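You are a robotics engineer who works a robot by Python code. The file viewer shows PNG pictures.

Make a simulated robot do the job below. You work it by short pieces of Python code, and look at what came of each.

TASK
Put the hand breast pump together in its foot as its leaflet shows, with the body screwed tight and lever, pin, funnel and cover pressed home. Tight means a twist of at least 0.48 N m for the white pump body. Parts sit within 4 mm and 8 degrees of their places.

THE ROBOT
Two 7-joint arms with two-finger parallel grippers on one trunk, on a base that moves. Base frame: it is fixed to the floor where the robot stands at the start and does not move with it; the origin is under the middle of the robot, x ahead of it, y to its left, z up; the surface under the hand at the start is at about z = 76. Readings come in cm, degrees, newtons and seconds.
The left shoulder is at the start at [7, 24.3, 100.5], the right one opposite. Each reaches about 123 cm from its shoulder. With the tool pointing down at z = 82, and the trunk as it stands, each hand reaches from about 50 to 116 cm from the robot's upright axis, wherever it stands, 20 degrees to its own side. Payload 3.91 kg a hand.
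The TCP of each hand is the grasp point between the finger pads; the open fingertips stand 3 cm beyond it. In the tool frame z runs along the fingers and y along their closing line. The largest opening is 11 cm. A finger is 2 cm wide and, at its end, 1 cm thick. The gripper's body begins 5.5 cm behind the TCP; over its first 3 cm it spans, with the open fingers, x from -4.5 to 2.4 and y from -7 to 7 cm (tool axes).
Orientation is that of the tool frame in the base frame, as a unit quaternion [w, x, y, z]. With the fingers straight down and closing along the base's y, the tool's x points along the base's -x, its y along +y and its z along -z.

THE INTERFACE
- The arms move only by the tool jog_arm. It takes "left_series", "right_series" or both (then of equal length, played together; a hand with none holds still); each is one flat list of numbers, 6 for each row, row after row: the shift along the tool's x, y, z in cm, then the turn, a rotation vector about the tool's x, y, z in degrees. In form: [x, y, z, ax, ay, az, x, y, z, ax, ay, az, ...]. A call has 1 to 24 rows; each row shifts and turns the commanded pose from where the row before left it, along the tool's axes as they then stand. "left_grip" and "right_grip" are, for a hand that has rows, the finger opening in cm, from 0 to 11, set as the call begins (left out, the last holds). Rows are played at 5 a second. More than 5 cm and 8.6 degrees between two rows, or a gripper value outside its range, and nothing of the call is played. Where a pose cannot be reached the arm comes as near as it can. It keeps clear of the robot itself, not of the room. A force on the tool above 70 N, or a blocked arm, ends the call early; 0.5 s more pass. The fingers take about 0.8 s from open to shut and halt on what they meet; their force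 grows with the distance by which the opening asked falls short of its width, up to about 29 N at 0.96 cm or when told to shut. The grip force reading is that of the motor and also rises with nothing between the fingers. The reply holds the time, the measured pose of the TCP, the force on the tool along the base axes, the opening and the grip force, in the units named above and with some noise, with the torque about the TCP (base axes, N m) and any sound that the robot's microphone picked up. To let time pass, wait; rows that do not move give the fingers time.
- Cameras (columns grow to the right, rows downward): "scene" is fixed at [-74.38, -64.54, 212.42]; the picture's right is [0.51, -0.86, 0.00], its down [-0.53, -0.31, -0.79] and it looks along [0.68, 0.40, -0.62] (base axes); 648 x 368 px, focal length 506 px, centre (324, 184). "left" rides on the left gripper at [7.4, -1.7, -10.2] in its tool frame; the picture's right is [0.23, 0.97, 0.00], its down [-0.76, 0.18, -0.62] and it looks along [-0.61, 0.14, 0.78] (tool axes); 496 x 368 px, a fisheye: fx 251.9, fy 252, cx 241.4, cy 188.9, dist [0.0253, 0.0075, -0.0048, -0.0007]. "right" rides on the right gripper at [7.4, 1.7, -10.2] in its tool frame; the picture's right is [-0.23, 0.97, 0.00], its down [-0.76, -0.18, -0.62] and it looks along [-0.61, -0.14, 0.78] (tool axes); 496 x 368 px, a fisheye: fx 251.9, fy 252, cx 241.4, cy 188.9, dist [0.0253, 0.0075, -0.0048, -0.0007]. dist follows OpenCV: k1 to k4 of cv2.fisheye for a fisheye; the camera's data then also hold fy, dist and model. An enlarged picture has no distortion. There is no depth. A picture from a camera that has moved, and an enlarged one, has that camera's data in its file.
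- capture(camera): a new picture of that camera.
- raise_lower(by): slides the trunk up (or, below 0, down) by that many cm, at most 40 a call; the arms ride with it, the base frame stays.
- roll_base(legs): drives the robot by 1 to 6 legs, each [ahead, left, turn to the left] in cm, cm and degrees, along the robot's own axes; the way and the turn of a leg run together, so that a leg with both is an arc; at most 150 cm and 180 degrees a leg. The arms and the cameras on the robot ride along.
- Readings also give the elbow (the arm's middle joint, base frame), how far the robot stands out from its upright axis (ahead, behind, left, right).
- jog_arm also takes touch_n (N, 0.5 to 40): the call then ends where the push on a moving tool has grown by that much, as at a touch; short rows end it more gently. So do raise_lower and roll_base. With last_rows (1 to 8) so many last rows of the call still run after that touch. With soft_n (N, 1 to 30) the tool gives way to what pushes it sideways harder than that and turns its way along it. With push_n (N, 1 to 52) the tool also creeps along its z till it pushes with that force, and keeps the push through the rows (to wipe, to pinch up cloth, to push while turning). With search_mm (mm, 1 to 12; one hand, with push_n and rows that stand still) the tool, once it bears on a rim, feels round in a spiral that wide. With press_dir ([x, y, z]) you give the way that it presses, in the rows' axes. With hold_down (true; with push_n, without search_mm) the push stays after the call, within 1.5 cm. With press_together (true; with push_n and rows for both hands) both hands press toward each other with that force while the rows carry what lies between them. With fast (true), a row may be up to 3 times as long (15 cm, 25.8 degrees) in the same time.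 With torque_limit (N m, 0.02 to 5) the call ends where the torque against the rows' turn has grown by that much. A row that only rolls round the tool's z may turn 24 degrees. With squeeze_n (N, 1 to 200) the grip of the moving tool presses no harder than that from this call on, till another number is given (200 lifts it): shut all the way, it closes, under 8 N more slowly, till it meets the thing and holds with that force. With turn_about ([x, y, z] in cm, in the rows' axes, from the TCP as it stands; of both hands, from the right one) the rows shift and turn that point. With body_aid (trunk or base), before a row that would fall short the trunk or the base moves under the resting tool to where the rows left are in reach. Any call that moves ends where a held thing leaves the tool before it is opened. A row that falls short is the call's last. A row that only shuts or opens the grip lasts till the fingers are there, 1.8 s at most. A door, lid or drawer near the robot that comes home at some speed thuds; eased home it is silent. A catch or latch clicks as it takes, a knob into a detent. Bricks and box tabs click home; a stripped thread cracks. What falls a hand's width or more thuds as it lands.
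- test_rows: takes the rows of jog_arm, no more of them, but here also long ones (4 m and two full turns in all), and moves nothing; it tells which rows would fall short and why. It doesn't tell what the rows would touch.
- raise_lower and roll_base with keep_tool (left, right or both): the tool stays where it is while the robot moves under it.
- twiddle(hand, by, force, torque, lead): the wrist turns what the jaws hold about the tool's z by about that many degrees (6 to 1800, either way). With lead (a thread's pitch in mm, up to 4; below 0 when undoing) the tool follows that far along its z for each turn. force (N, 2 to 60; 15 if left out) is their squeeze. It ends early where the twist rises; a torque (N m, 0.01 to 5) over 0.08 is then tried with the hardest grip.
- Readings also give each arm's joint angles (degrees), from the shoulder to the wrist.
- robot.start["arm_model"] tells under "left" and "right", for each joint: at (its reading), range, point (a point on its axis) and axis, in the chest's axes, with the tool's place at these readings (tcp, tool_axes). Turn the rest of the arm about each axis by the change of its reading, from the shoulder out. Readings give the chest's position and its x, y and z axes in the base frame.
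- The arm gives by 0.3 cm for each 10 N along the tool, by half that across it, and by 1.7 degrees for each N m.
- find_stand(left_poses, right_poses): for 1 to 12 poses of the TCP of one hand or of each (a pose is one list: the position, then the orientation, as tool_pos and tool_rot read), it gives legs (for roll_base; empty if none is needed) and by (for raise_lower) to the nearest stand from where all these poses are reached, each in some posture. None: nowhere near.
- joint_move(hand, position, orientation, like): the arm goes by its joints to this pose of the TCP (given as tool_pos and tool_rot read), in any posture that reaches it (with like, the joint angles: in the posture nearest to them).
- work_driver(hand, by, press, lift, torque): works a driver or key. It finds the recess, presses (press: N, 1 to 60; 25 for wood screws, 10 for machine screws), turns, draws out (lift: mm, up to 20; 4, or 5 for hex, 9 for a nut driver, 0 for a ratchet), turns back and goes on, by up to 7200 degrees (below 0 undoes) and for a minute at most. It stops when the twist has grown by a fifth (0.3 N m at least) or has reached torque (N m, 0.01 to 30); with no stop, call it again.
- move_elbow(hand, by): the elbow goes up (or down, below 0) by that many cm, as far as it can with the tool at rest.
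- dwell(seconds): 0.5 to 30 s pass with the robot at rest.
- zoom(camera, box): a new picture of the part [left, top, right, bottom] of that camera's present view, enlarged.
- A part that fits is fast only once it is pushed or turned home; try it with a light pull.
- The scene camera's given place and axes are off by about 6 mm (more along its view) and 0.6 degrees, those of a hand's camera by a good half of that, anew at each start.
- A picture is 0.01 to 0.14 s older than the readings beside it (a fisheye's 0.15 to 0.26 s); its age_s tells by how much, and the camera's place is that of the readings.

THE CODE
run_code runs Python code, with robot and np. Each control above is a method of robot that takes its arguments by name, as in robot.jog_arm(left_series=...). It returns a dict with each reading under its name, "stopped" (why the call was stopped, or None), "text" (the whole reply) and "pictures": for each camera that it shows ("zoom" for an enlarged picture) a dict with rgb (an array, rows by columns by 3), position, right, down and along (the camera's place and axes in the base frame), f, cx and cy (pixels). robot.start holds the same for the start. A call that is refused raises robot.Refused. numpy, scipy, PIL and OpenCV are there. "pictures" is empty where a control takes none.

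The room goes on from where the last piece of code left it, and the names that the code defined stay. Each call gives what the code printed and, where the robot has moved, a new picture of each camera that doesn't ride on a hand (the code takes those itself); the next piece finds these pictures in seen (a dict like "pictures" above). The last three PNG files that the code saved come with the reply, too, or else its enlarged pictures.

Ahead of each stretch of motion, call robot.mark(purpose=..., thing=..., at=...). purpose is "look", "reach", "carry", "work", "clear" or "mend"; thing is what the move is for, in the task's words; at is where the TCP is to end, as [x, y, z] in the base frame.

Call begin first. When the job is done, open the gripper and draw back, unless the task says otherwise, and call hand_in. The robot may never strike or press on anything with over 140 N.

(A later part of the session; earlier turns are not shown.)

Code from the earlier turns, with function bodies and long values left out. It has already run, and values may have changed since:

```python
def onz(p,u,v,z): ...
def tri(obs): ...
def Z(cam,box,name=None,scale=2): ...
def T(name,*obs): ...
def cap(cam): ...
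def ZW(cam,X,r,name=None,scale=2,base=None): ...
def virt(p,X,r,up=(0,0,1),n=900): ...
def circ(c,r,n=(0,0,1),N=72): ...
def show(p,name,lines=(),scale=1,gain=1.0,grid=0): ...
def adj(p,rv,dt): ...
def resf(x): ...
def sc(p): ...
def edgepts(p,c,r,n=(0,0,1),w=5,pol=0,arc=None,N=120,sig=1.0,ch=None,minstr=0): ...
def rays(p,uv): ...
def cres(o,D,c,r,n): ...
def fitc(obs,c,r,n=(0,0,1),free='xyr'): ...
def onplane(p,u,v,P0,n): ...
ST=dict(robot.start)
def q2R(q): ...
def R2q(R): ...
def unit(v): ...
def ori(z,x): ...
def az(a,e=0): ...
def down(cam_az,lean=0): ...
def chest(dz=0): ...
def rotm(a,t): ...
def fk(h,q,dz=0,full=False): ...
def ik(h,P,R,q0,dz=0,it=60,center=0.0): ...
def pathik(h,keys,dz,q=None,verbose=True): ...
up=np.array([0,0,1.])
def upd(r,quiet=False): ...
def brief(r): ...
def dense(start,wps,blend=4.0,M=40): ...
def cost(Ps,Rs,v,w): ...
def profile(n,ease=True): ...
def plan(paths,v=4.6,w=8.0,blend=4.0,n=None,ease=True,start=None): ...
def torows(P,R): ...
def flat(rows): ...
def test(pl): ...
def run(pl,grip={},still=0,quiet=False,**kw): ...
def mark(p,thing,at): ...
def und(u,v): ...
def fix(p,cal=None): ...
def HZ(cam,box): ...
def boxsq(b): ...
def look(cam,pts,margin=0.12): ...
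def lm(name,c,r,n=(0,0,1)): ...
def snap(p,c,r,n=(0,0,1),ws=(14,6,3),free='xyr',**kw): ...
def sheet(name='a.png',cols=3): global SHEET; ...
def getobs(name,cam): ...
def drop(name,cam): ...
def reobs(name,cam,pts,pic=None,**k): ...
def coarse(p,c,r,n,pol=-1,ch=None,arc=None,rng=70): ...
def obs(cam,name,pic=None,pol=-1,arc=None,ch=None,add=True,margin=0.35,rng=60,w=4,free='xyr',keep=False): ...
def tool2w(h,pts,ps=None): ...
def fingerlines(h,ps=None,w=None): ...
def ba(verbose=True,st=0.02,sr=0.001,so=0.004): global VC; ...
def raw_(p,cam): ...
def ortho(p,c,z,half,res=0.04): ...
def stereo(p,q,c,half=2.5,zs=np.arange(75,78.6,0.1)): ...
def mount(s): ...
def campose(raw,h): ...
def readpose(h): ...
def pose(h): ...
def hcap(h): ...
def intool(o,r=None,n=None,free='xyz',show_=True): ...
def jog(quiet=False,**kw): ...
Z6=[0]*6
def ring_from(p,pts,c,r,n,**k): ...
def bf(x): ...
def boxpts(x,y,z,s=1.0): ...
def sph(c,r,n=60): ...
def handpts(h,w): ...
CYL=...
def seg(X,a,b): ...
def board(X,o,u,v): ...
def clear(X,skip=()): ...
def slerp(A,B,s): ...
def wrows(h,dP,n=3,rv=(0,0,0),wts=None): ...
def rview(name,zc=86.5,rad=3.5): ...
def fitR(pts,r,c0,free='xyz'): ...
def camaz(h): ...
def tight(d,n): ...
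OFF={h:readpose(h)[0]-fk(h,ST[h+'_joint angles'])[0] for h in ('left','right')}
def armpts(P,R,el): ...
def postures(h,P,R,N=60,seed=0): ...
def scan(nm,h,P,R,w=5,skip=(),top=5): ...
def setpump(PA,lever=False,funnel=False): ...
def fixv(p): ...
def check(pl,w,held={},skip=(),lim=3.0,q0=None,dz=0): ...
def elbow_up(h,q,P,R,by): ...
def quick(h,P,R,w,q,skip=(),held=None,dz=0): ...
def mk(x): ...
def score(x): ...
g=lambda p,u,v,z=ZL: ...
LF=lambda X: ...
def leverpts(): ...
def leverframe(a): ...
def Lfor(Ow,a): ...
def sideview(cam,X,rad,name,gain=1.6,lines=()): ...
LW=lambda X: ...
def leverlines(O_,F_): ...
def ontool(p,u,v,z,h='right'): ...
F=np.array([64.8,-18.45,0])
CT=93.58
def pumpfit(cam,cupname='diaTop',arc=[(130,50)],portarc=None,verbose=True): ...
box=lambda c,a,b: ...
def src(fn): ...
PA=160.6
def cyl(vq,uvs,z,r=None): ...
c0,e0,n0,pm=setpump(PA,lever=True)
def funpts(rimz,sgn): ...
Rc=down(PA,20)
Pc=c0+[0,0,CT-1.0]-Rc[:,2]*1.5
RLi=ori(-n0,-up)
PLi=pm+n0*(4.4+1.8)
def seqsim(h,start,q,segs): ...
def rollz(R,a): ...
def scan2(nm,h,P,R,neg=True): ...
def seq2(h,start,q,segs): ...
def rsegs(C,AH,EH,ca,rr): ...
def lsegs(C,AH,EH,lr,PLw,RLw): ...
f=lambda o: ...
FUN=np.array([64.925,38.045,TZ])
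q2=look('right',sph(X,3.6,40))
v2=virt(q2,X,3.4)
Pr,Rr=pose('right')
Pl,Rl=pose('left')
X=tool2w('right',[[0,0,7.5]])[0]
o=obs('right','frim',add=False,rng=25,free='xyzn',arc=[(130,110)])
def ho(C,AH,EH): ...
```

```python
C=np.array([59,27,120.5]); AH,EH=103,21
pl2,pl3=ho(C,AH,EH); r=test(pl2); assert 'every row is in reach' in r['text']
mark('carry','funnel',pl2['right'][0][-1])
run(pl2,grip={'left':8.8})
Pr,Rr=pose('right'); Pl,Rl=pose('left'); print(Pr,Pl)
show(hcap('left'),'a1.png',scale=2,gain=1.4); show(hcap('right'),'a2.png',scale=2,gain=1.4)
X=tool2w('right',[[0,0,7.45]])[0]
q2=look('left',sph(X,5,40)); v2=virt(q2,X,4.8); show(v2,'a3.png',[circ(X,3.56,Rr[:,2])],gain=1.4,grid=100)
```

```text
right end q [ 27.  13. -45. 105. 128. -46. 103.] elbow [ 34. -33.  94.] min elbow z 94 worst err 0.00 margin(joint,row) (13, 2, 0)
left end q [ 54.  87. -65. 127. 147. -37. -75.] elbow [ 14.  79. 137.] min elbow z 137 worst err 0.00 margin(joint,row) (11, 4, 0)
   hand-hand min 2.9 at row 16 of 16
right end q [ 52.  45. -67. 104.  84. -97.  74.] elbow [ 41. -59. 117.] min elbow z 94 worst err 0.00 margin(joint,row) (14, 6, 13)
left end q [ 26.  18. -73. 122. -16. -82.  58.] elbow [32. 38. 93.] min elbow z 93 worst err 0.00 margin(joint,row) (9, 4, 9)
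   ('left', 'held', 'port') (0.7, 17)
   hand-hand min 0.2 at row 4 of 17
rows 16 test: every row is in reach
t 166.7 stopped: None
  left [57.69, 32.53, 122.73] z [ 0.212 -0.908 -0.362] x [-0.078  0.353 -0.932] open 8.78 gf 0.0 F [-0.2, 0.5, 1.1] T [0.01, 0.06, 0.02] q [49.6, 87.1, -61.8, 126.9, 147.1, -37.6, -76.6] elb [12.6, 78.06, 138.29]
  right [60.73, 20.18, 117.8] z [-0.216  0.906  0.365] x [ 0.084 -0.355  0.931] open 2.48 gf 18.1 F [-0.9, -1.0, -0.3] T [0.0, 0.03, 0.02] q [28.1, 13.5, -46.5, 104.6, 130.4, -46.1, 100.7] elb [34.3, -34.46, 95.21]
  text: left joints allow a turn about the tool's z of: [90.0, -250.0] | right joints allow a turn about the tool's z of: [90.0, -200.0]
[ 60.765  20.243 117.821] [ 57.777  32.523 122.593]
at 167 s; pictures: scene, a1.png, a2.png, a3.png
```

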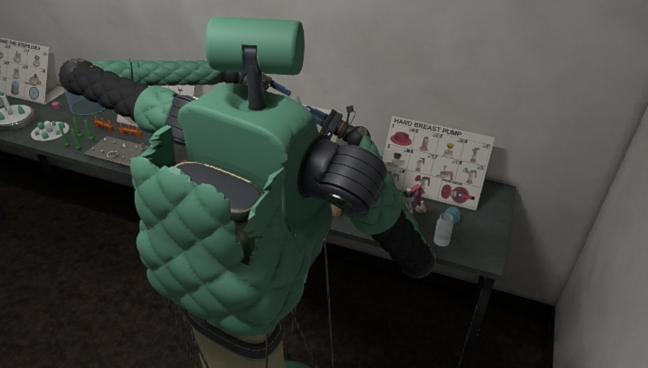

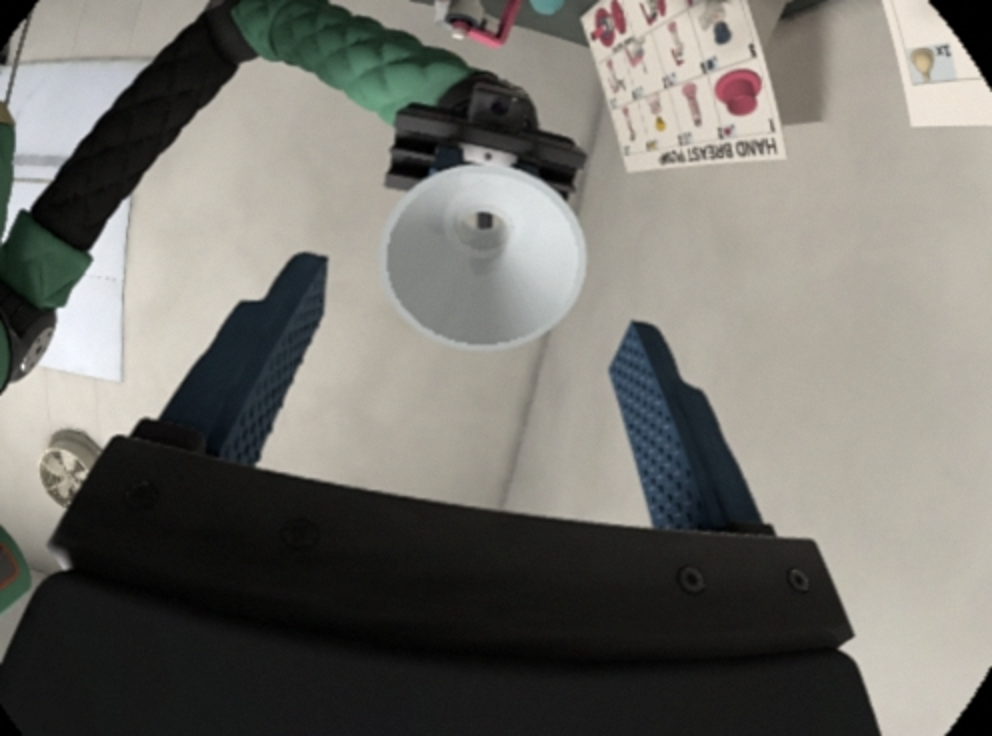

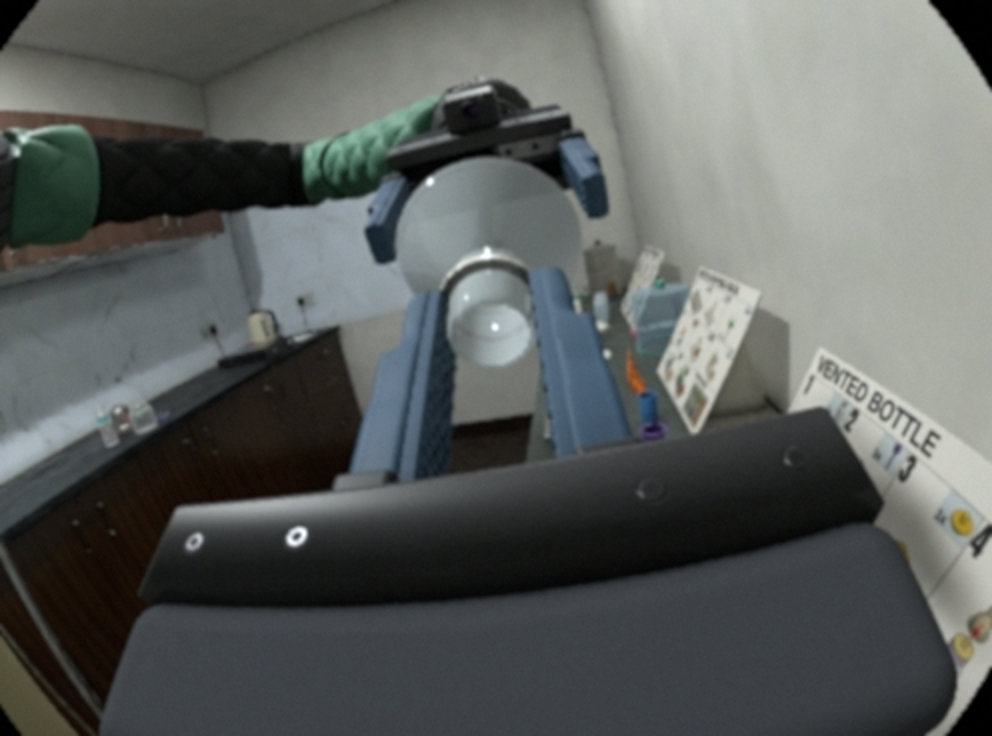

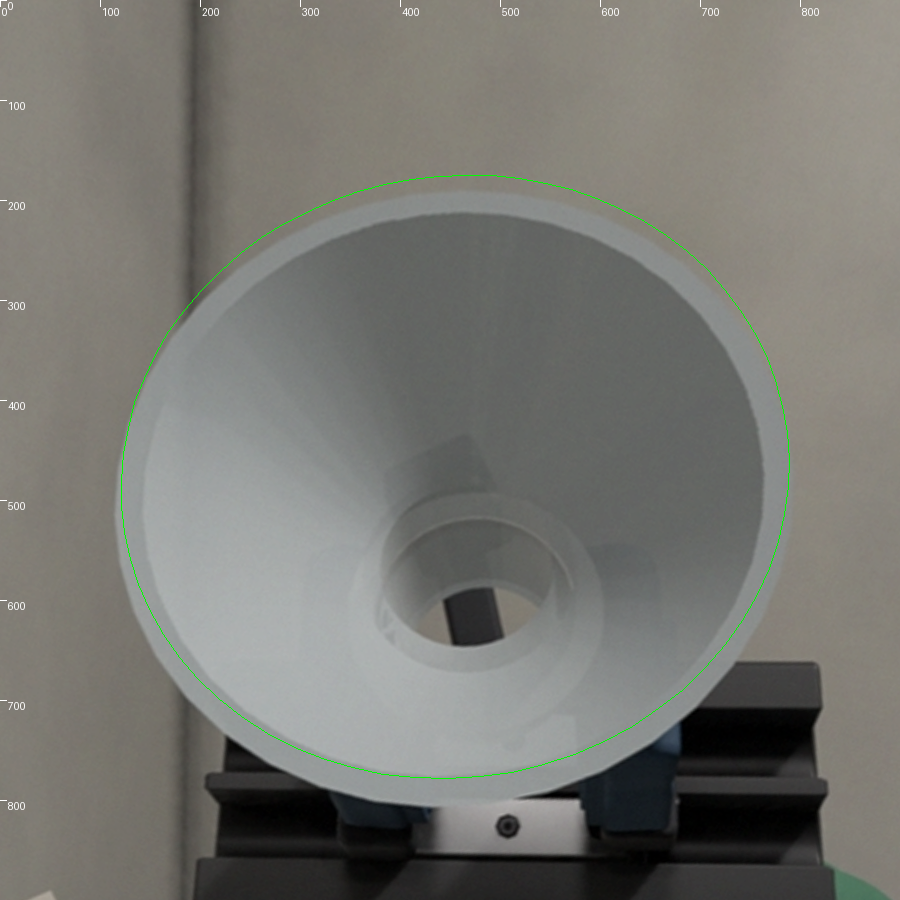

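```python
def rimfit(X,nrm,cam='left',r=3.55,show_=True,ch=[-0.6,0,1.2]):
    lm('frim',X,r,nrm); o=obs(cam,'frim',add=False,rng=30,free='xyzn',ch=ch)
    return o,intool(o,r=r,free='xyzn')
o,res=rimfit(X+[0,0,-0.25],Rr[:,2]); 
c,r_,n,e=fitc([(fix(o['pic']),o['uv'])],o['c'],3.55,o['n'],free='xyzn'); print(c,n,e, 'right tool z',Rr[:,2], 'in right tool',Rr.T@(c-Pr),Rr.T@n)
sheet('a1.png')
show(v2,'a3.png',[circ(c,3.55,n),circ(c-n*5.98,1.03,n),circ(c-n*2.8,1.05,n),circ(c-n*4.4,1.64,n)],gain=1.4,grid=100)
```

```text
frim         l c [ 59.095  27.258 120.303] r 3.550 e 0.0045 n 117 d [-0.072  0.266  0.013] [-0.22   0.905  0.365]
frim in tool [0.182 0.084 5.887] n [-0.005 -0.008 -1.   ] r 3.550 e 0.0043 | world [ 59.095  27.258 120.303] [-0.22   0.905  0.365]
[ 59.095  27.258 120.303] [-0.22   0.905  0.365] 0.004304681398003694 right tool z [-0.214  0.906  0.365] in right tool [-0.321 -0.01   7.62 ] [ 0.001 -0.005  1.   ]
at 167 s; pictures: a1.png, a3.png
```

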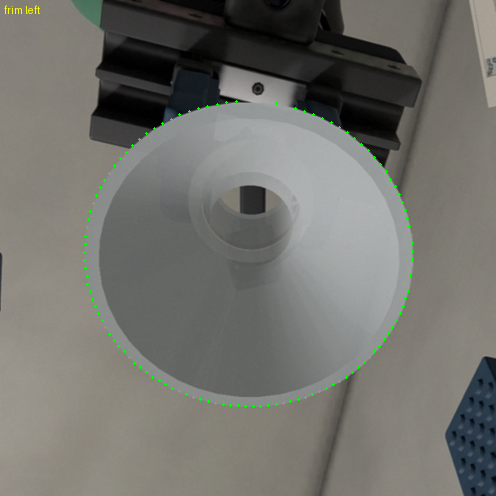

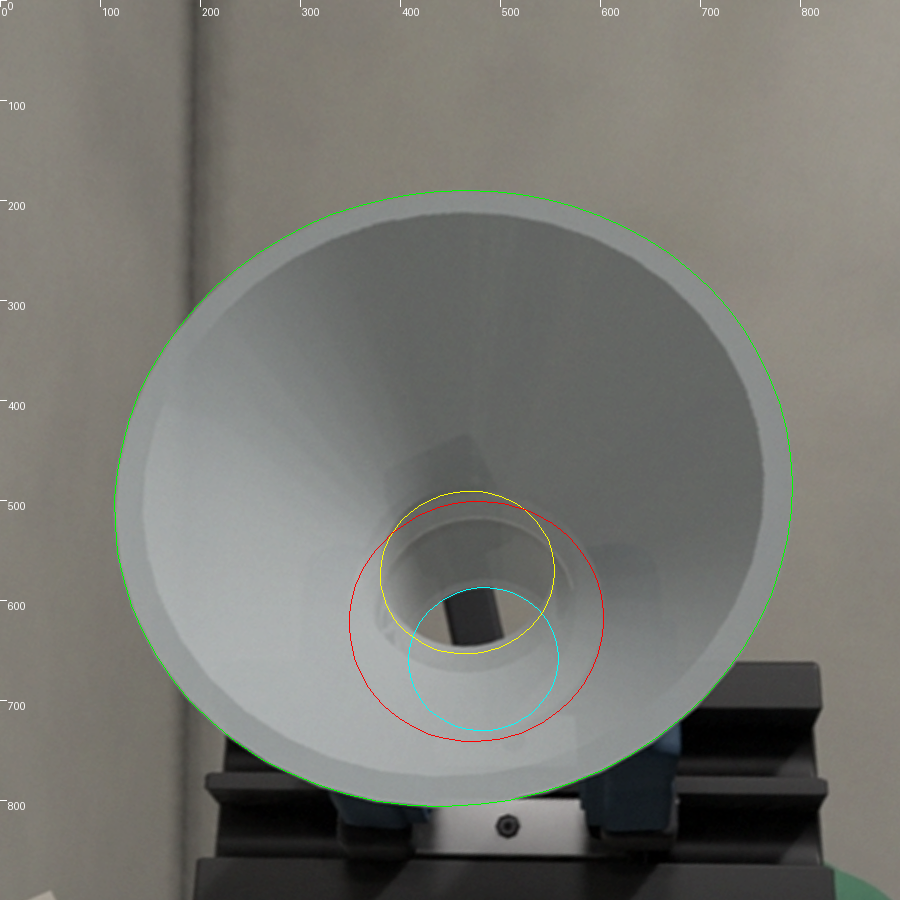

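```python
d=np.array([0.18,0.08,4.3]); mark('reach','funnel',Pl+Rl@d)
jog(left_series=[np.r_[d*w,0,0,0] for w in (0.3,0.33,0.25,0.12)],left_grip=8.2)
Pl,Rl=pose('left')
o,res=rimfit(tool2w('left',[[0,0,1.6]])[0],-Rl[:,2]); sheet('a1.png')
```

```text
t 167.9 stopped: None
  left [58.68, 28.66, 121.1] z [ 0.211 -0.908 -0.361] x [-0.079  0.352 -0.933] open 8.19 gf 0.1 F [0.3, -0.9, -0.3] T [0.0, -0.01, -0.04] q [49.6, 82.5, -62.6, 127.5, 140.5, -34.3, -70.9] elb [16.12, 77.36, 135.44]
  right [60.72, 20.18, 117.8] z [-0.215  0.907  0.362] x [ 0.083 -0.353  0.932] open 2.48 gf 18.8 F [0.4, 0.7, 0.4] T [-0.03, 0.01, 0.02] q [28.2, 13.6, -46.6, 104.6, 130.3, -46.1, 100.8] elb [34.43, -34.38, 94.8]
  text: left joints allow a turn about the tool's z of: [100.0, -250.0]
frim         l c [ 59.211  27.    120.215] r 3.550 e 0.0032 n 108 d [ 0.038 -0.079 -0.135] [-0.219  0.904  0.367]
frim in tool [0.093 0.019 1.732] n [-0.006 -0.01  -1.   ] r 3.550 e 0.0024 | world [ 59.212  26.996 120.215] [-0.219  0.904  0.367]
at 168 s; pictures: scene, a1.png
```

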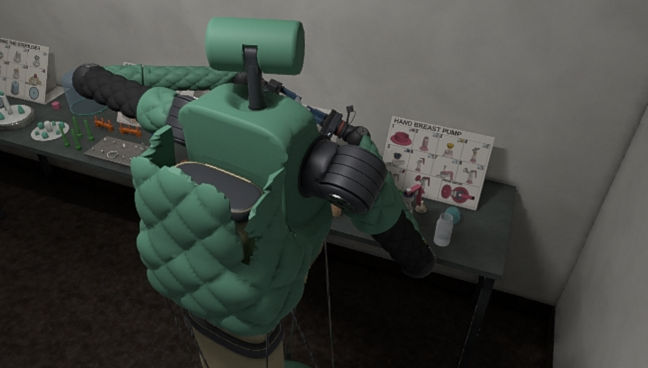

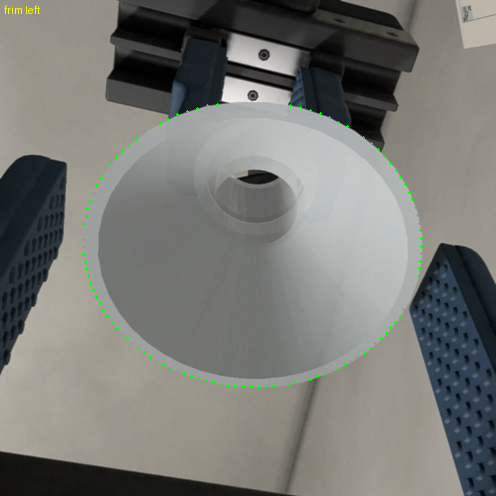

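```python
mark('reach','funnel',Pl)
jog(left_series=[Z6],left_grip=6.15)
Pl,Rl=pose('left')
o,res=rimfit(tool2w('left',[[0.09,0,1.73]])[0],-Rl[:,2]); sheet('a1.png')
```

```text
t 168.5 stopped: None
  left [58.7, 28.63, 121.21] z [ 0.21  -0.909 -0.36 ] x [-0.079  0.351 -0.933] open 7.02 gf 23.9 F [-0.8, 1.3, 0.1] T [-0.01, 0.01, -0.05] q [49.7, 82.4, -62.5, 127.4, 140.5, -34.4, -70.9] elb [15.82, 77.58, 135.53]
  right [60.77, 20.17, 117.8] z [-0.214  0.905  0.367] x [ 0.084 -0.357  0.93 ] open 2.48 gf 18.7 F [2.0, -0.5, -0.1] T [-0.02, 0.01, -0.04] q [28.2, 13.6, -46.6, 104.6, 130.3, -46.0, 100.8] elb [34.43, -34.38, 94.8]
  text: left joints allow a turn about the tool's z of: [100.0, -250.0]
frim         l c [ 59.155  27.199 120.387] r 3.550 e 0.0030 n 96 d [-0.059  0.13   0.023] [-0.216  0.906  0.364]
frim in tool [ 0.121 -0.03   1.588] n [-0.007 -0.007 -1.   ] r 3.550 e 0.0018 | world [ 59.152  27.203 120.386] [-0.217  0.905  0.365]
at 169 s; pictures: scene, a1.png
```

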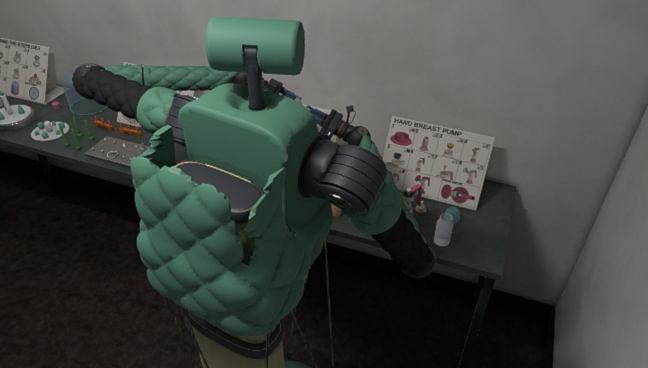

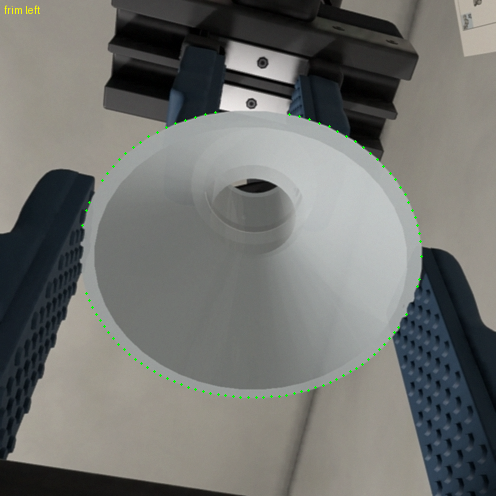

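```python
Pr,Rr=pose('right')
mark('clear','funnel',Pr-Rr[:,2]*7)
jog(right_series=[Z6],right_grip=6.2)
Pl,Rl=pose('left'); Pr,Rr=pose('right')
o,res=rimfit(tool2w('left',[[0.1,0,1.6]])[0],-Rl[:,2]); sheet('a1.png')
def pad(PR,a,b): 
    P,R=PR; return np.concatenate([np.repeat(P[:1],a,0),P,np.repeat(P[-1:],b,0)]),np.concatenate([np.repeat(R[:1],a,0),R,np.repeat(R[-1:],b,0)])
m=Rr[:,2]; PLi=pm+n0*(4.4+1.6)
PLo=PLi+n0*5.0-RLi[:,0]*3.0+az(70)*1.5
pr=plan({'right':[(Pr-m*6+[0,0,1.5],slerp(Rr,Rc,0.08),3),(np.array([68,-12,112.]),slerp(Rr,Rc,0.7),8),(Pc-Rc[:,2]*9,Rc,3),(Pc-Rc[:,2]*4.8,Rc)]})['right']
pll=plan({'left':[(np.array([62,11,116.]),slerp(Rl,RLi,0.28),10),(PLo+az(70)*5+[1,0,3],slerp(Rl,RLi,0.85),4),(PLo,RLi)]})['left']
nr,nl=len(pr[0])-1,len(pll[0])-1; dl=6; N=max(nr,nl+dl); print(nr,nl,N)
pl3={'right':pad(pr,0,N-nr),'left':pad(pll,dl,N-nl-dl)}
Q3=check(pl3,{'right':6.2,'left':7.1},held={'left':funpts(1.6,1)},lim=3.0); test(pl3)
```

```text
t 169.4 stopped: None
  left [58.71, 28.64, 121.22] z [ 0.211 -0.908 -0.361] x [-0.079  0.352 -0.933] open 7.02 gf 24.1 F [0.8, -0.2, 0.1] T [0.01, 0.0, -0.04] q [49.7, 82.4, -62.5, 127.4, 140.5, -34.4, -70.8] elb [15.82, 77.58, 135.53]
  right [60.7, 20.13, 117.79] z [-0.213  0.907  0.362] x [ 0.084 -0.352  0.932] open 6.18 gf 0.0 F [-0.4, 0.2, 0.4] T [0.01, 0.01, -0.02] q [28.1, 13.7, -46.6, 104.7, 130.2, -45.9, 100.9] elb [34.32, -34.35, 94.87]
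  text: right joints allow a turn about the tool's z of: [90.0, -200.0]
frim         l c [ 59.175  27.203 120.39 ] r 3.550 e 0.0039 n 106 d [-0.027  0.005 -0.015] [-0.218  0.906  0.363]
frim in tool [ 0.122 -0.026  1.586] n [-0.007 -0.007 -1.   ] r 3.550 e 0.0025 | world [ 59.172  27.212 120.39 ] [-0.218  0.905  0.365]
16 12 18
right end q [ 55.  46. -70. 105.  85. -95.  75.] elbow [ 41. -60. 118.] min elbow z 95 worst err 0.00 margin(joint,row) (16, 6, 13)
left end q [ 28.  19. -72. 125. -13. -84.  57.] elbow [33. 39. 94.] min elbow z 94 worst err 0.00 margin(joint,row) (9, 4, 12)
   ('right', 'finger', 'body') (2.0, 18)
   ('right', 'finger', 'lever1') (2.2, 18)
   ('right', 'finger', 'pinhead') (2.4, 16)
   ('left', 'held', 'port') (2.8, 18)
   ('left', 'held', 'body') (3.0, 18)
   hand-hand min 1.5 at row 0 of 18
rows 18 test: every row is in reach
at 169 s; pictures: scene, a1.png
```

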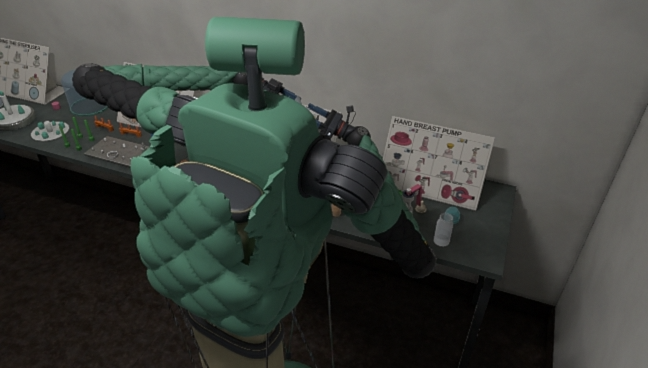

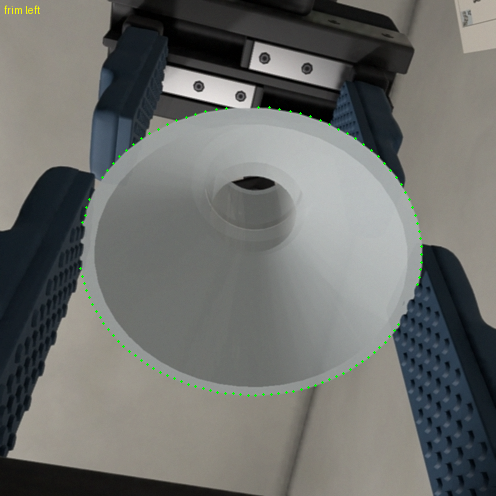

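```python
from scipy.spatial import cKDTree
def hh(pl,w,held):
    out=[]
    for i in range(len(pl['left'][0])):
        W={}
        for h in pl:
            X=np.vstack(list(handpts(h,w[h]).values())+([held[h]] if h in held else [])); W[h]=pl[h][0][i]+X@pl[h][1][i].T
        out.append(cKDTree(W['left']).query(W['right'])[0].min())
    return np.round(out,1)
d=hh(pl3,{'right':6.2,'left':7.1},{'left':funpts(1.6,1)}); print(d); assert d[2:].min()>2.0
mark('carry','funnel',PLo)
run(pl3)
Pr,Rr=pose('right'); Pl,Rl=pose('left'); print(Pr,Pl)
show(hcap('left'),'a1.png',scale=2,gain=1.4); show(hcap('right'),'a2.png',scale=2,gain=1.4)
```

```text
[ 1.5  1.9  5.   8.  10.8 13.6 16.6 17.2 15.8 14.3 12.9 11.5 10.3  9.3
  8.2  6.1  4.4  4.3  4.7]
t 174.2 stopped: None
  left [54.44, -13.43, 99.71] z [ 0.773 -0.268 -0.574] x [-0.543  0.187 -0.819] open 7.02 gf 24.5 F [0.0, -0.1, -0.4] T [0.04, 0.02, -0.04] q [26.2, 19.0, -70.4, 125.6, -14.2, -83.4, 56.3] elb [31.24, 38.72, 94.34]
  right [66.67, -19.08, 98.51] z [-0.32   0.114 -0.94 ] x [-0.888  0.31   0.34 ] open 6.18 gf 0.0 F [-0.2, 1.0, 0.3] T [0.01, 0.04, 0.03] q [52.7, 44.8, -67.2, 105.2, 82.8, -96.8, 75.6] elb [40.41, -59.85, 117.05]
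  text: left joints allow a turn about the tool's z of: [320.0, -110.0] | right joints allow a turn about the tool's z of: [100.0, -240.0]
[ 66.735 -19.113  98.494] [ 54.645 -13.499  99.655]
at 174 s; pictures: scene, a1.png, a2.png
```

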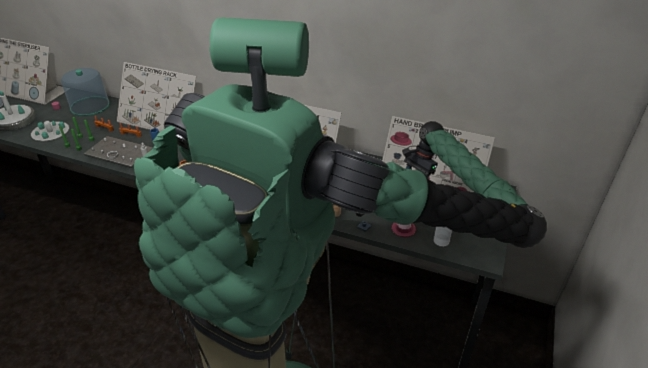

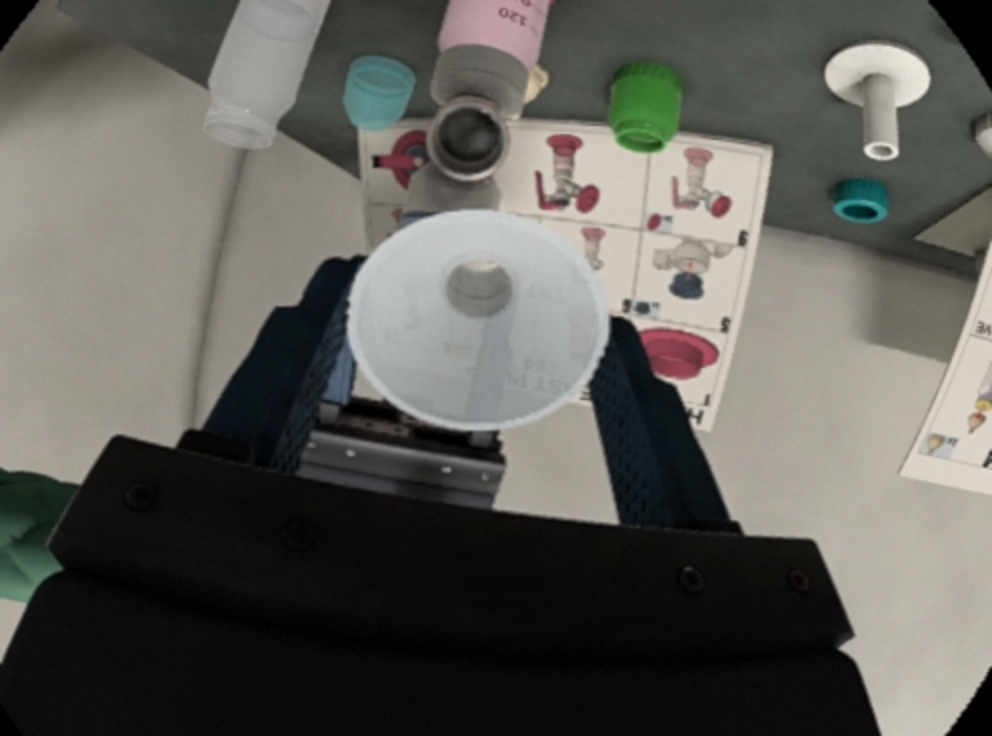

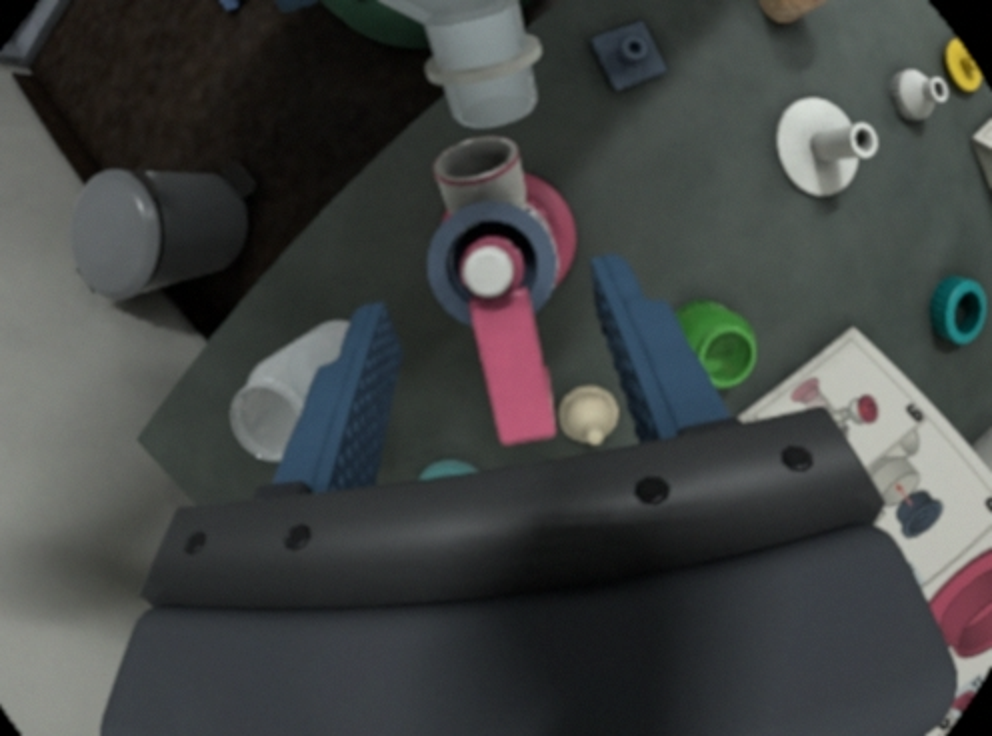

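```python
lm('diaTop',F+[0,0,CT+0.3],2.198)
o=obs('right','diaTop',ch=[-1,0,1.6],add=False,rng=25,free='xyz'); ct,nt,cw,nw=intool(o,r=2.198,free='xyz')
lm('portOut',pm,1.69,n0); o2=obs('left','portOut',add=False,rng=25,free='xyz',ch=[1,0,0]); intool(o2,r=1.69,free='xyz')
sheet('a1.png')
q2=look('left',sph(pm,2.8,40)); v2=virt(q2,pm,2.6); show(v2,'a2.png',[circ(pm,1.69,n0),circ(pm,1.45,n0)],gain=1.8,grid=100)
print('target in tool: axis at CT-1 ->',Rr.T@(cw-[0,0,1.3]-Pr))
```

```text
diaTop       r c [ 64.828 -18.307  94.001] r 2.193 e 0.0073 n 98 d [0.028 0.143 0.121]
diaTop in tool [0.397 0.118 4.98 ] n [ 0.339  0.001 -0.941] r 2.198 e 0.0057 | world [ 64.829 -18.316  93.943] [0. 0. 1.]
portOut      l c [ 61.31  -17.134  90.645] r 1.690 e 0.0066 n 116 d [ 0.343 -0.034 -0.258]
portOut in tool [ 3.098 -1.231 11.298] n [-0.001  0.002 -1.   ] r 1.690 e 0.0064 | world [ 61.308 -17.133  90.646] [-0.773  0.272  0.574]
target in tool: axis at CT-1 -> [-0.044  0.117  6.203]
at 174 s; pictures: a1.png, a2.png
```

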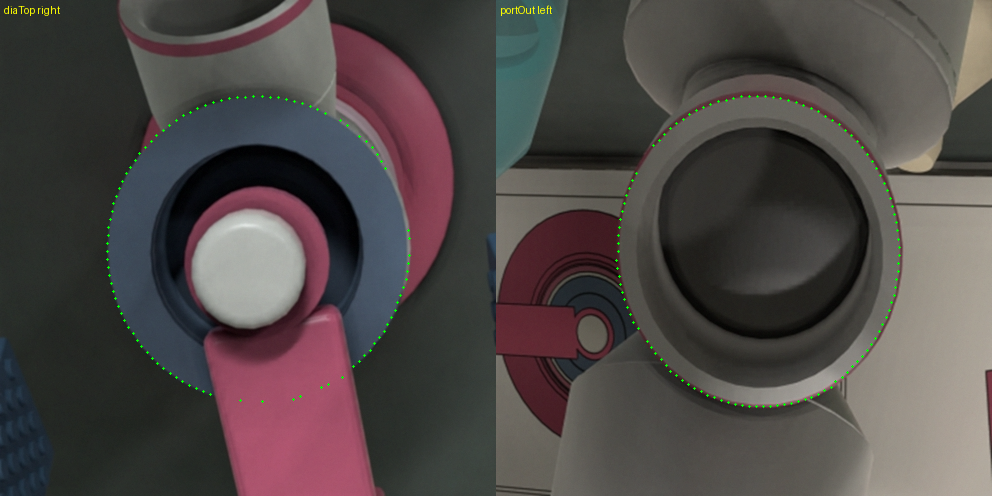

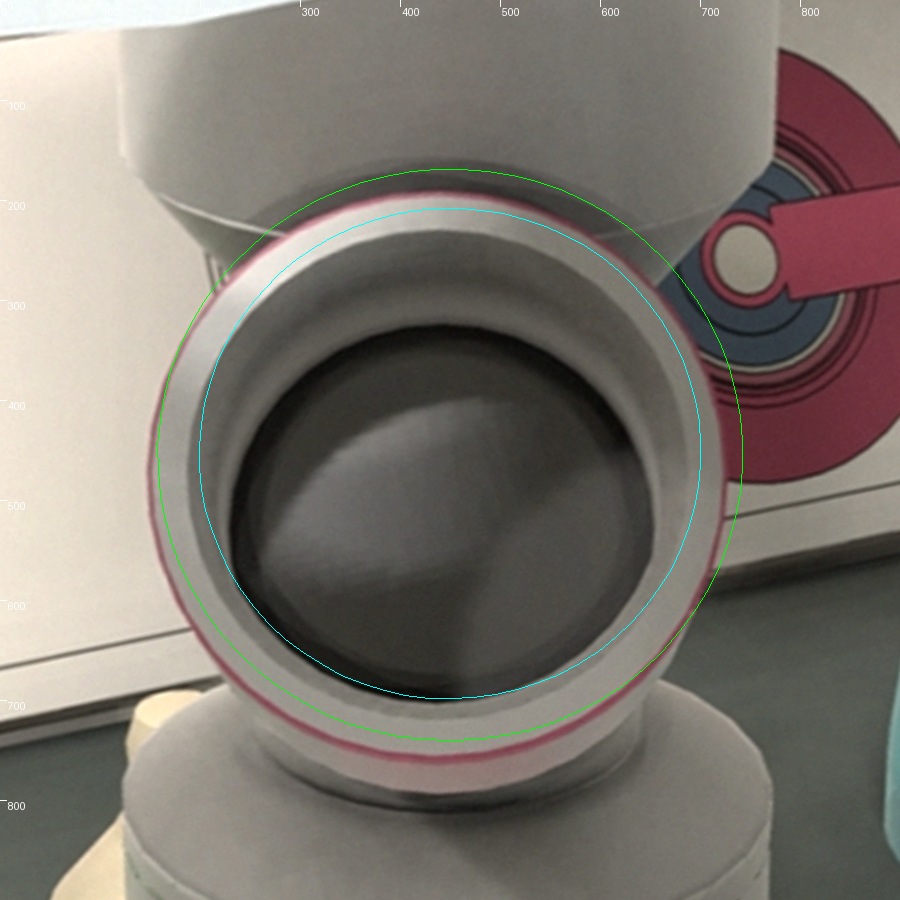

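```python
d=np.array([-0.04,0.12,4.65]); mark('reach','white pump body',Pr+Rr@d)
jog(right_series=[np.r_[d*w,0,0,0] for w in (0.3,0.33,0.25,0.12)],right_grip=5.6)
Pr,Rr=pose('right')
o=obs('right','diaTop',ch=[-1,0,1.6],add=False,rng=25,free='xyz'); ct,nt,cw,nw=intool(o,r=2.198,free='xyz')
print('axis at CT-1 in tool',Rr.T@(cw-[0,0,1.3]-Pr)); sheet('a1.png')
show(hcap('right'),'a2.png',scale=2,gain=1.4)
```

```text
t 175.4 stopped: None
  left [54.46, -13.41, 99.7] z [ 0.773 -0.268 -0.574] x [-0.543  0.187 -0.819] open 7.02 gf 24.3 F [0.1, -0.5, 0.9] T [0.01, 0.06, 0.02] q [26.2, 19.0, -70.4, 125.6, -14.2, -83.4, 56.3] elb [31.24, 38.72, 94.34]
  right [65.31, -18.49, 94.08] z [-0.324  0.113 -0.939] x [-0.886  0.31   0.343] open 5.59 gf 0.1 F [-0.5, 0.5, 0.4] T [0.0, -0.04, 0.0] q [50.6, 44.4, -69.4, 104.5, 80.7, -93.7, 75.0] elb [39.35, -59.59, 115.48]
  text: right joints allow a turn about the tool's z of: [100.0, -240.0]
diaTop       r c [ 64.722 -18.444  93.901] r 2.193 e 0.0041 n 79 d [-0.078  0.006  0.021]
diaTop in tool [ 0.402 -0.091  0.507] n [ 0.343 -0.    -0.939] r 2.198 e 0.0034 | world [ 64.725 -18.452  93.863] [0. 0. 1.]
axis at CT-1 in tool [-0.044 -0.09   1.728]
at 175 s; pictures: scene, a1.png, a2.png
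```

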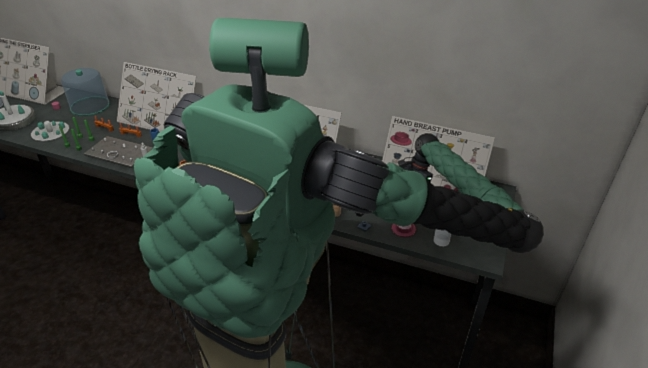

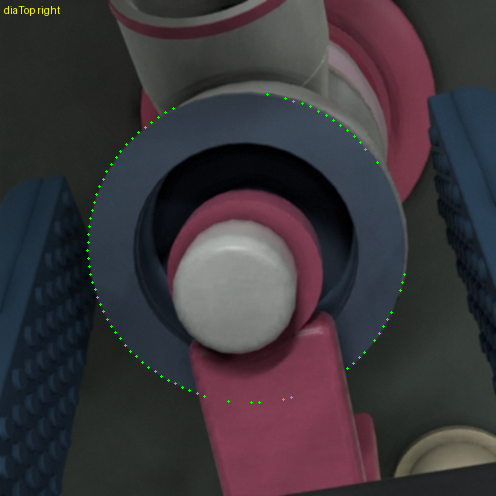

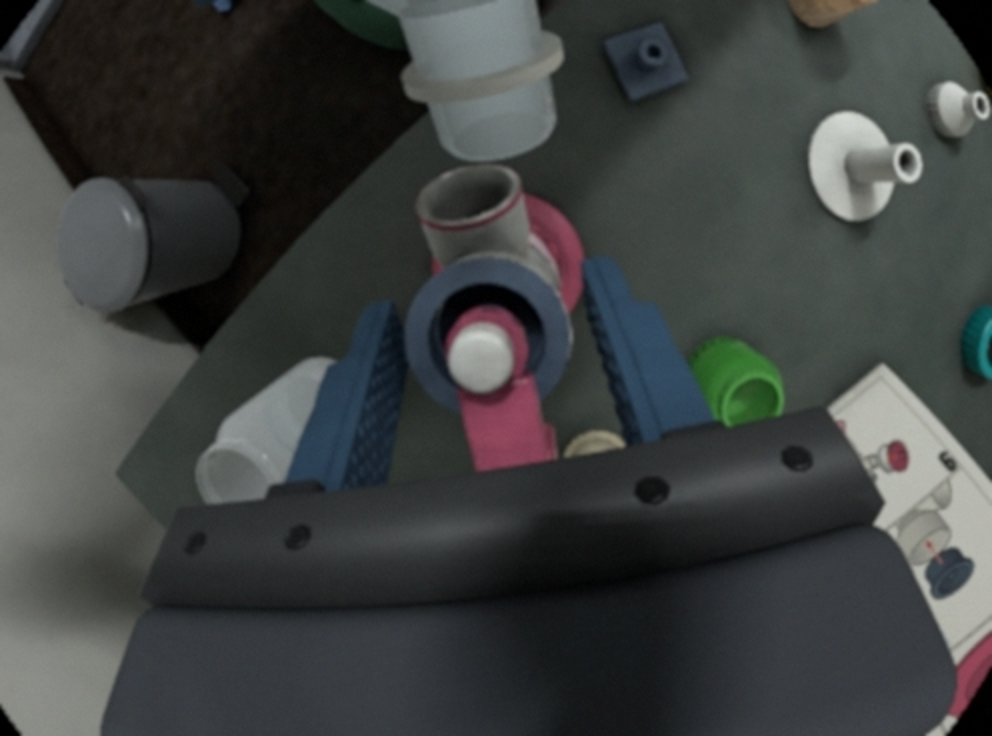

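```python
mark('reach','white pump body',Pr)
jog(right_series=[[0,-0.07,0.05,0,0,0]],right_grip=3.3)
Pr,Rr=pose('right'); Pl,Rl=pose('left')
o=obs('right','diaTop',ch=[-1,0,1.6],add=False,rng=25,free='xyz'); ct,nt,cw,nw=intool(o,r=2.198,free='xyz')
lm('portOut',pm+[0.3,0,-0.2],1.67,n0); o2=obs('left','portOut',add=False,rng=25,free='xyz',ch=[1,0,0]); pt=intool(o2,r=1.67,free='xyz')
lm('portIn',pm+[0.3,0,-0.2]-n0*0.2,1.45,n0); o3=obs('left','portIn',add=False,rng=12,free='xyz',pol=1); pt3=intool(o3,r=1.45,free='xyz')
o4,res=rimfit(tool2w('left',[[0.1,0,1.6]])[0],-Rl[:,2])
sheet('a1.png',cols=2)
```

```text
t 176.2 stopped: None
  left [54.46, -13.42, 99.69] z [ 0.773 -0.268 -0.574] x [-0.543  0.187 -0.819] open 7.02 gf 24.5 F [-0.6, 0.6, 0.4] T [0.01, 0.03, 0.01] q [26.2, 19.0, -70.4, 125.6, -14.2, -83.4, 56.3] elb [31.14, 38.45, 94.13]
  right [65.17, -18.51, 94.09] z [-0.324  0.115 -0.939] x [-0.886  0.31   0.344] open 4.33 gf 28.6 F [0.3, 0.0, -0.7] T [-0.04, -0.01, -0.01] q [50.5, 44.5, -69.4, 104.5, 80.7, -93.6, 75.0] elb [39.75, -59.69, 115.68]
  text: right joints allow a turn about the tool's z of: [100.0, -240.0]
diaTop       r c [ 64.865 -18.494  93.809] r 2.201 e 0.0050 n 82 d [ 0.065 -0.044 -0.071]
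diaTop in tool [0.408 0.009 0.335] n [ 0.346  0.001 -0.938] r 2.198 e 0.0033 | world [ 64.86  -18.489  93.836] [0. 0. 1.]
portOut      l c [ 61.143 -17.215  90.75 ] r 1.670 e 0.0080 n 116 d [-0.124 -0.115  0.047]
portOut in tool [ 3.081 -1.383 11.113] n [-0.001  0.002 -1.   ] r 1.670 e 0.0080 | world [ 61.143 -17.215  90.75 ] [-0.773  0.272  0.574]
portIn       l c [ 61.659 -17.354  90.569] r 1.450 e 0.0077 n 78 d [ 0.237 -0.199 -0.02 ]
portIn in tool [ 2.925 -1.344 11.653] n [-0.001  0.002 -1.   ] r 1.450 e 0.0077 | world [ 61.659 -17.354  90.569] [-0.773  0.272  0.574]
frim         l c [ 55.808 -13.917  98.598] r 3.550 e 0.0034 n 101 d [-0.042 -0.015 -0.044] [-0.771  0.263  0.58 ]
frim in tool [ 0.16  -0.03   1.589] n [-0.01  -0.007 -1.   ] r 3.550 e 0.0024 | world [ 55.799 -13.915  98.6  ] [-0.77   0.262  0.581]
at 176 s; pictures: scene, a1.png
```

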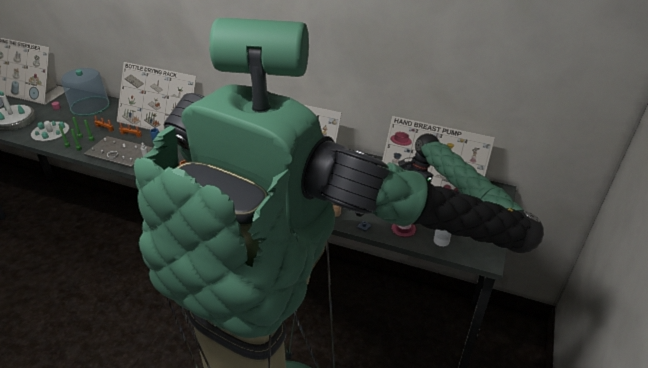

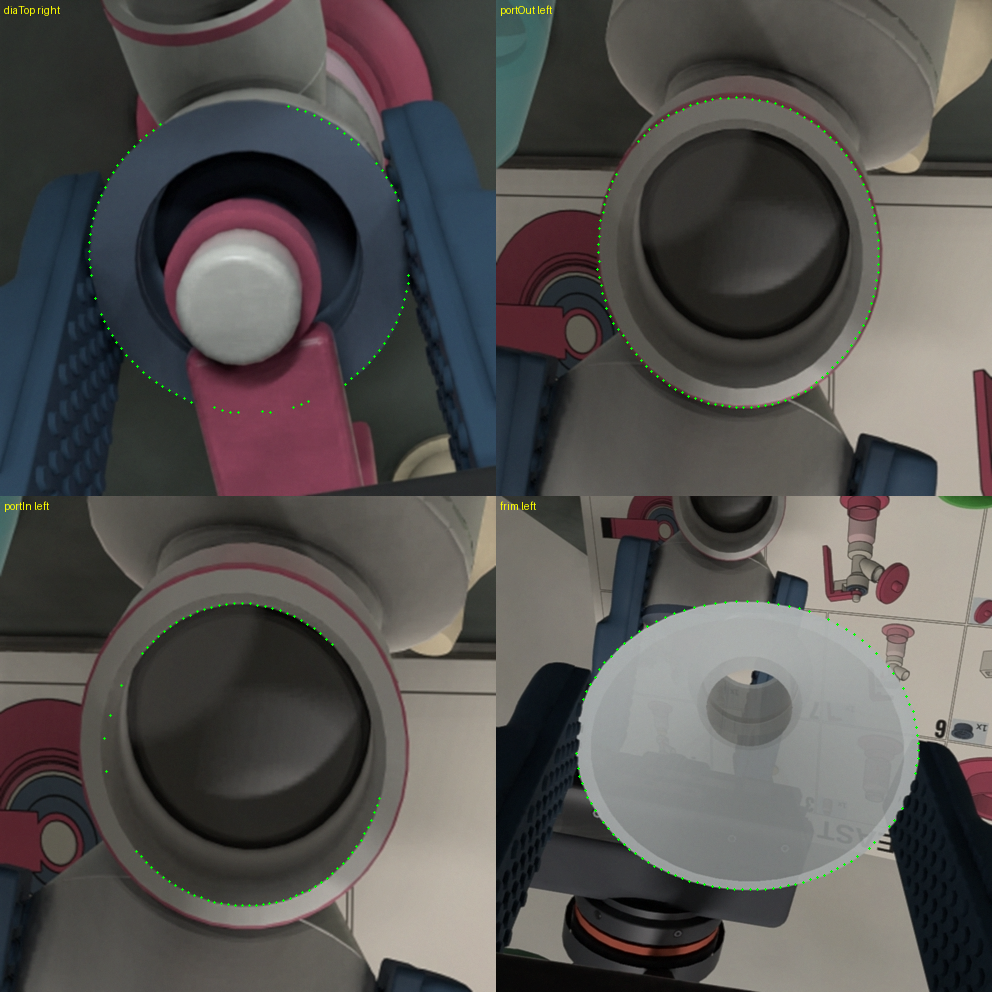

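```python
d=np.array([2.86,-1.39,2.8]); mark('carry','funnel',Pl+Rl@d)
wl=np.array([0.25,0.35,0.27,0.13,0]); wz=np.array([0.1,0.22,0.28,0.25,0.15])
jog(left_series=[[d[0]*a,d[1]*a,d[2]*b,0,0,0] for a,b in zip(wl,wz)])
Pr,Rr=pose('right'); Pl,Rl=pose('left')
tip=tool2w('left',[[0.22,0.01,7.57]])[0]; print('tip (left frame)',tip)
X=pm+n0*1.0
q2=look('right',sph(X,3.4,40)); v2=virt(q2,X,3.2,up=az(PA)); show(v2,'a1.png',[circ(pm,1.69,n0),circ(tip,1.17,n0),circ(tip+n0*1.58,1.635,n0)],gain=1.5,grid=100)
q3=look('left',sph(X,4.0,40)); v3=virt(q3,X,3.6); show(v3,'a2.png',[circ(np.array([61.143,-17.215,90.75]),1.67,n0),circ(tip,1.17,n0)],gain=1.5,grid=100)
```

```text
t 177.5 stopped: None
  left [54.61, -15.04, 95.68] z [ 0.773 -0.268 -0.574] x [-0.543  0.187 -0.819] open 7.02 gf 24.1 F [-0.3, 0.0, -0.4] T [0.01, 0.03, -0.03] q [24.8, 18.3, -72.0, 121.2, -16.8, -79.8, 58.3] elb [29.9, 37.81, 93.72]
  right [65.17, -18.51, 94.09] z [-0.324  0.115 -0.939] x [-0.886  0.31   0.344] open 4.33 gf 28.7 F [0.2, 0.0, 0.1] T [0.02, 0.04, -0.03] q [50.5, 44.4, -69.4, 104.4, 80.7, -93.6, 74.9] elb [39.72, -59.8, 115.66]
  text: left joints allow a turn about the tool's z of: [320.0, -110.0]
tip (left frame) [ 60.506 -17.011  90.955]
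at 178 s; pictures: scene, a1.png, a2.png
```

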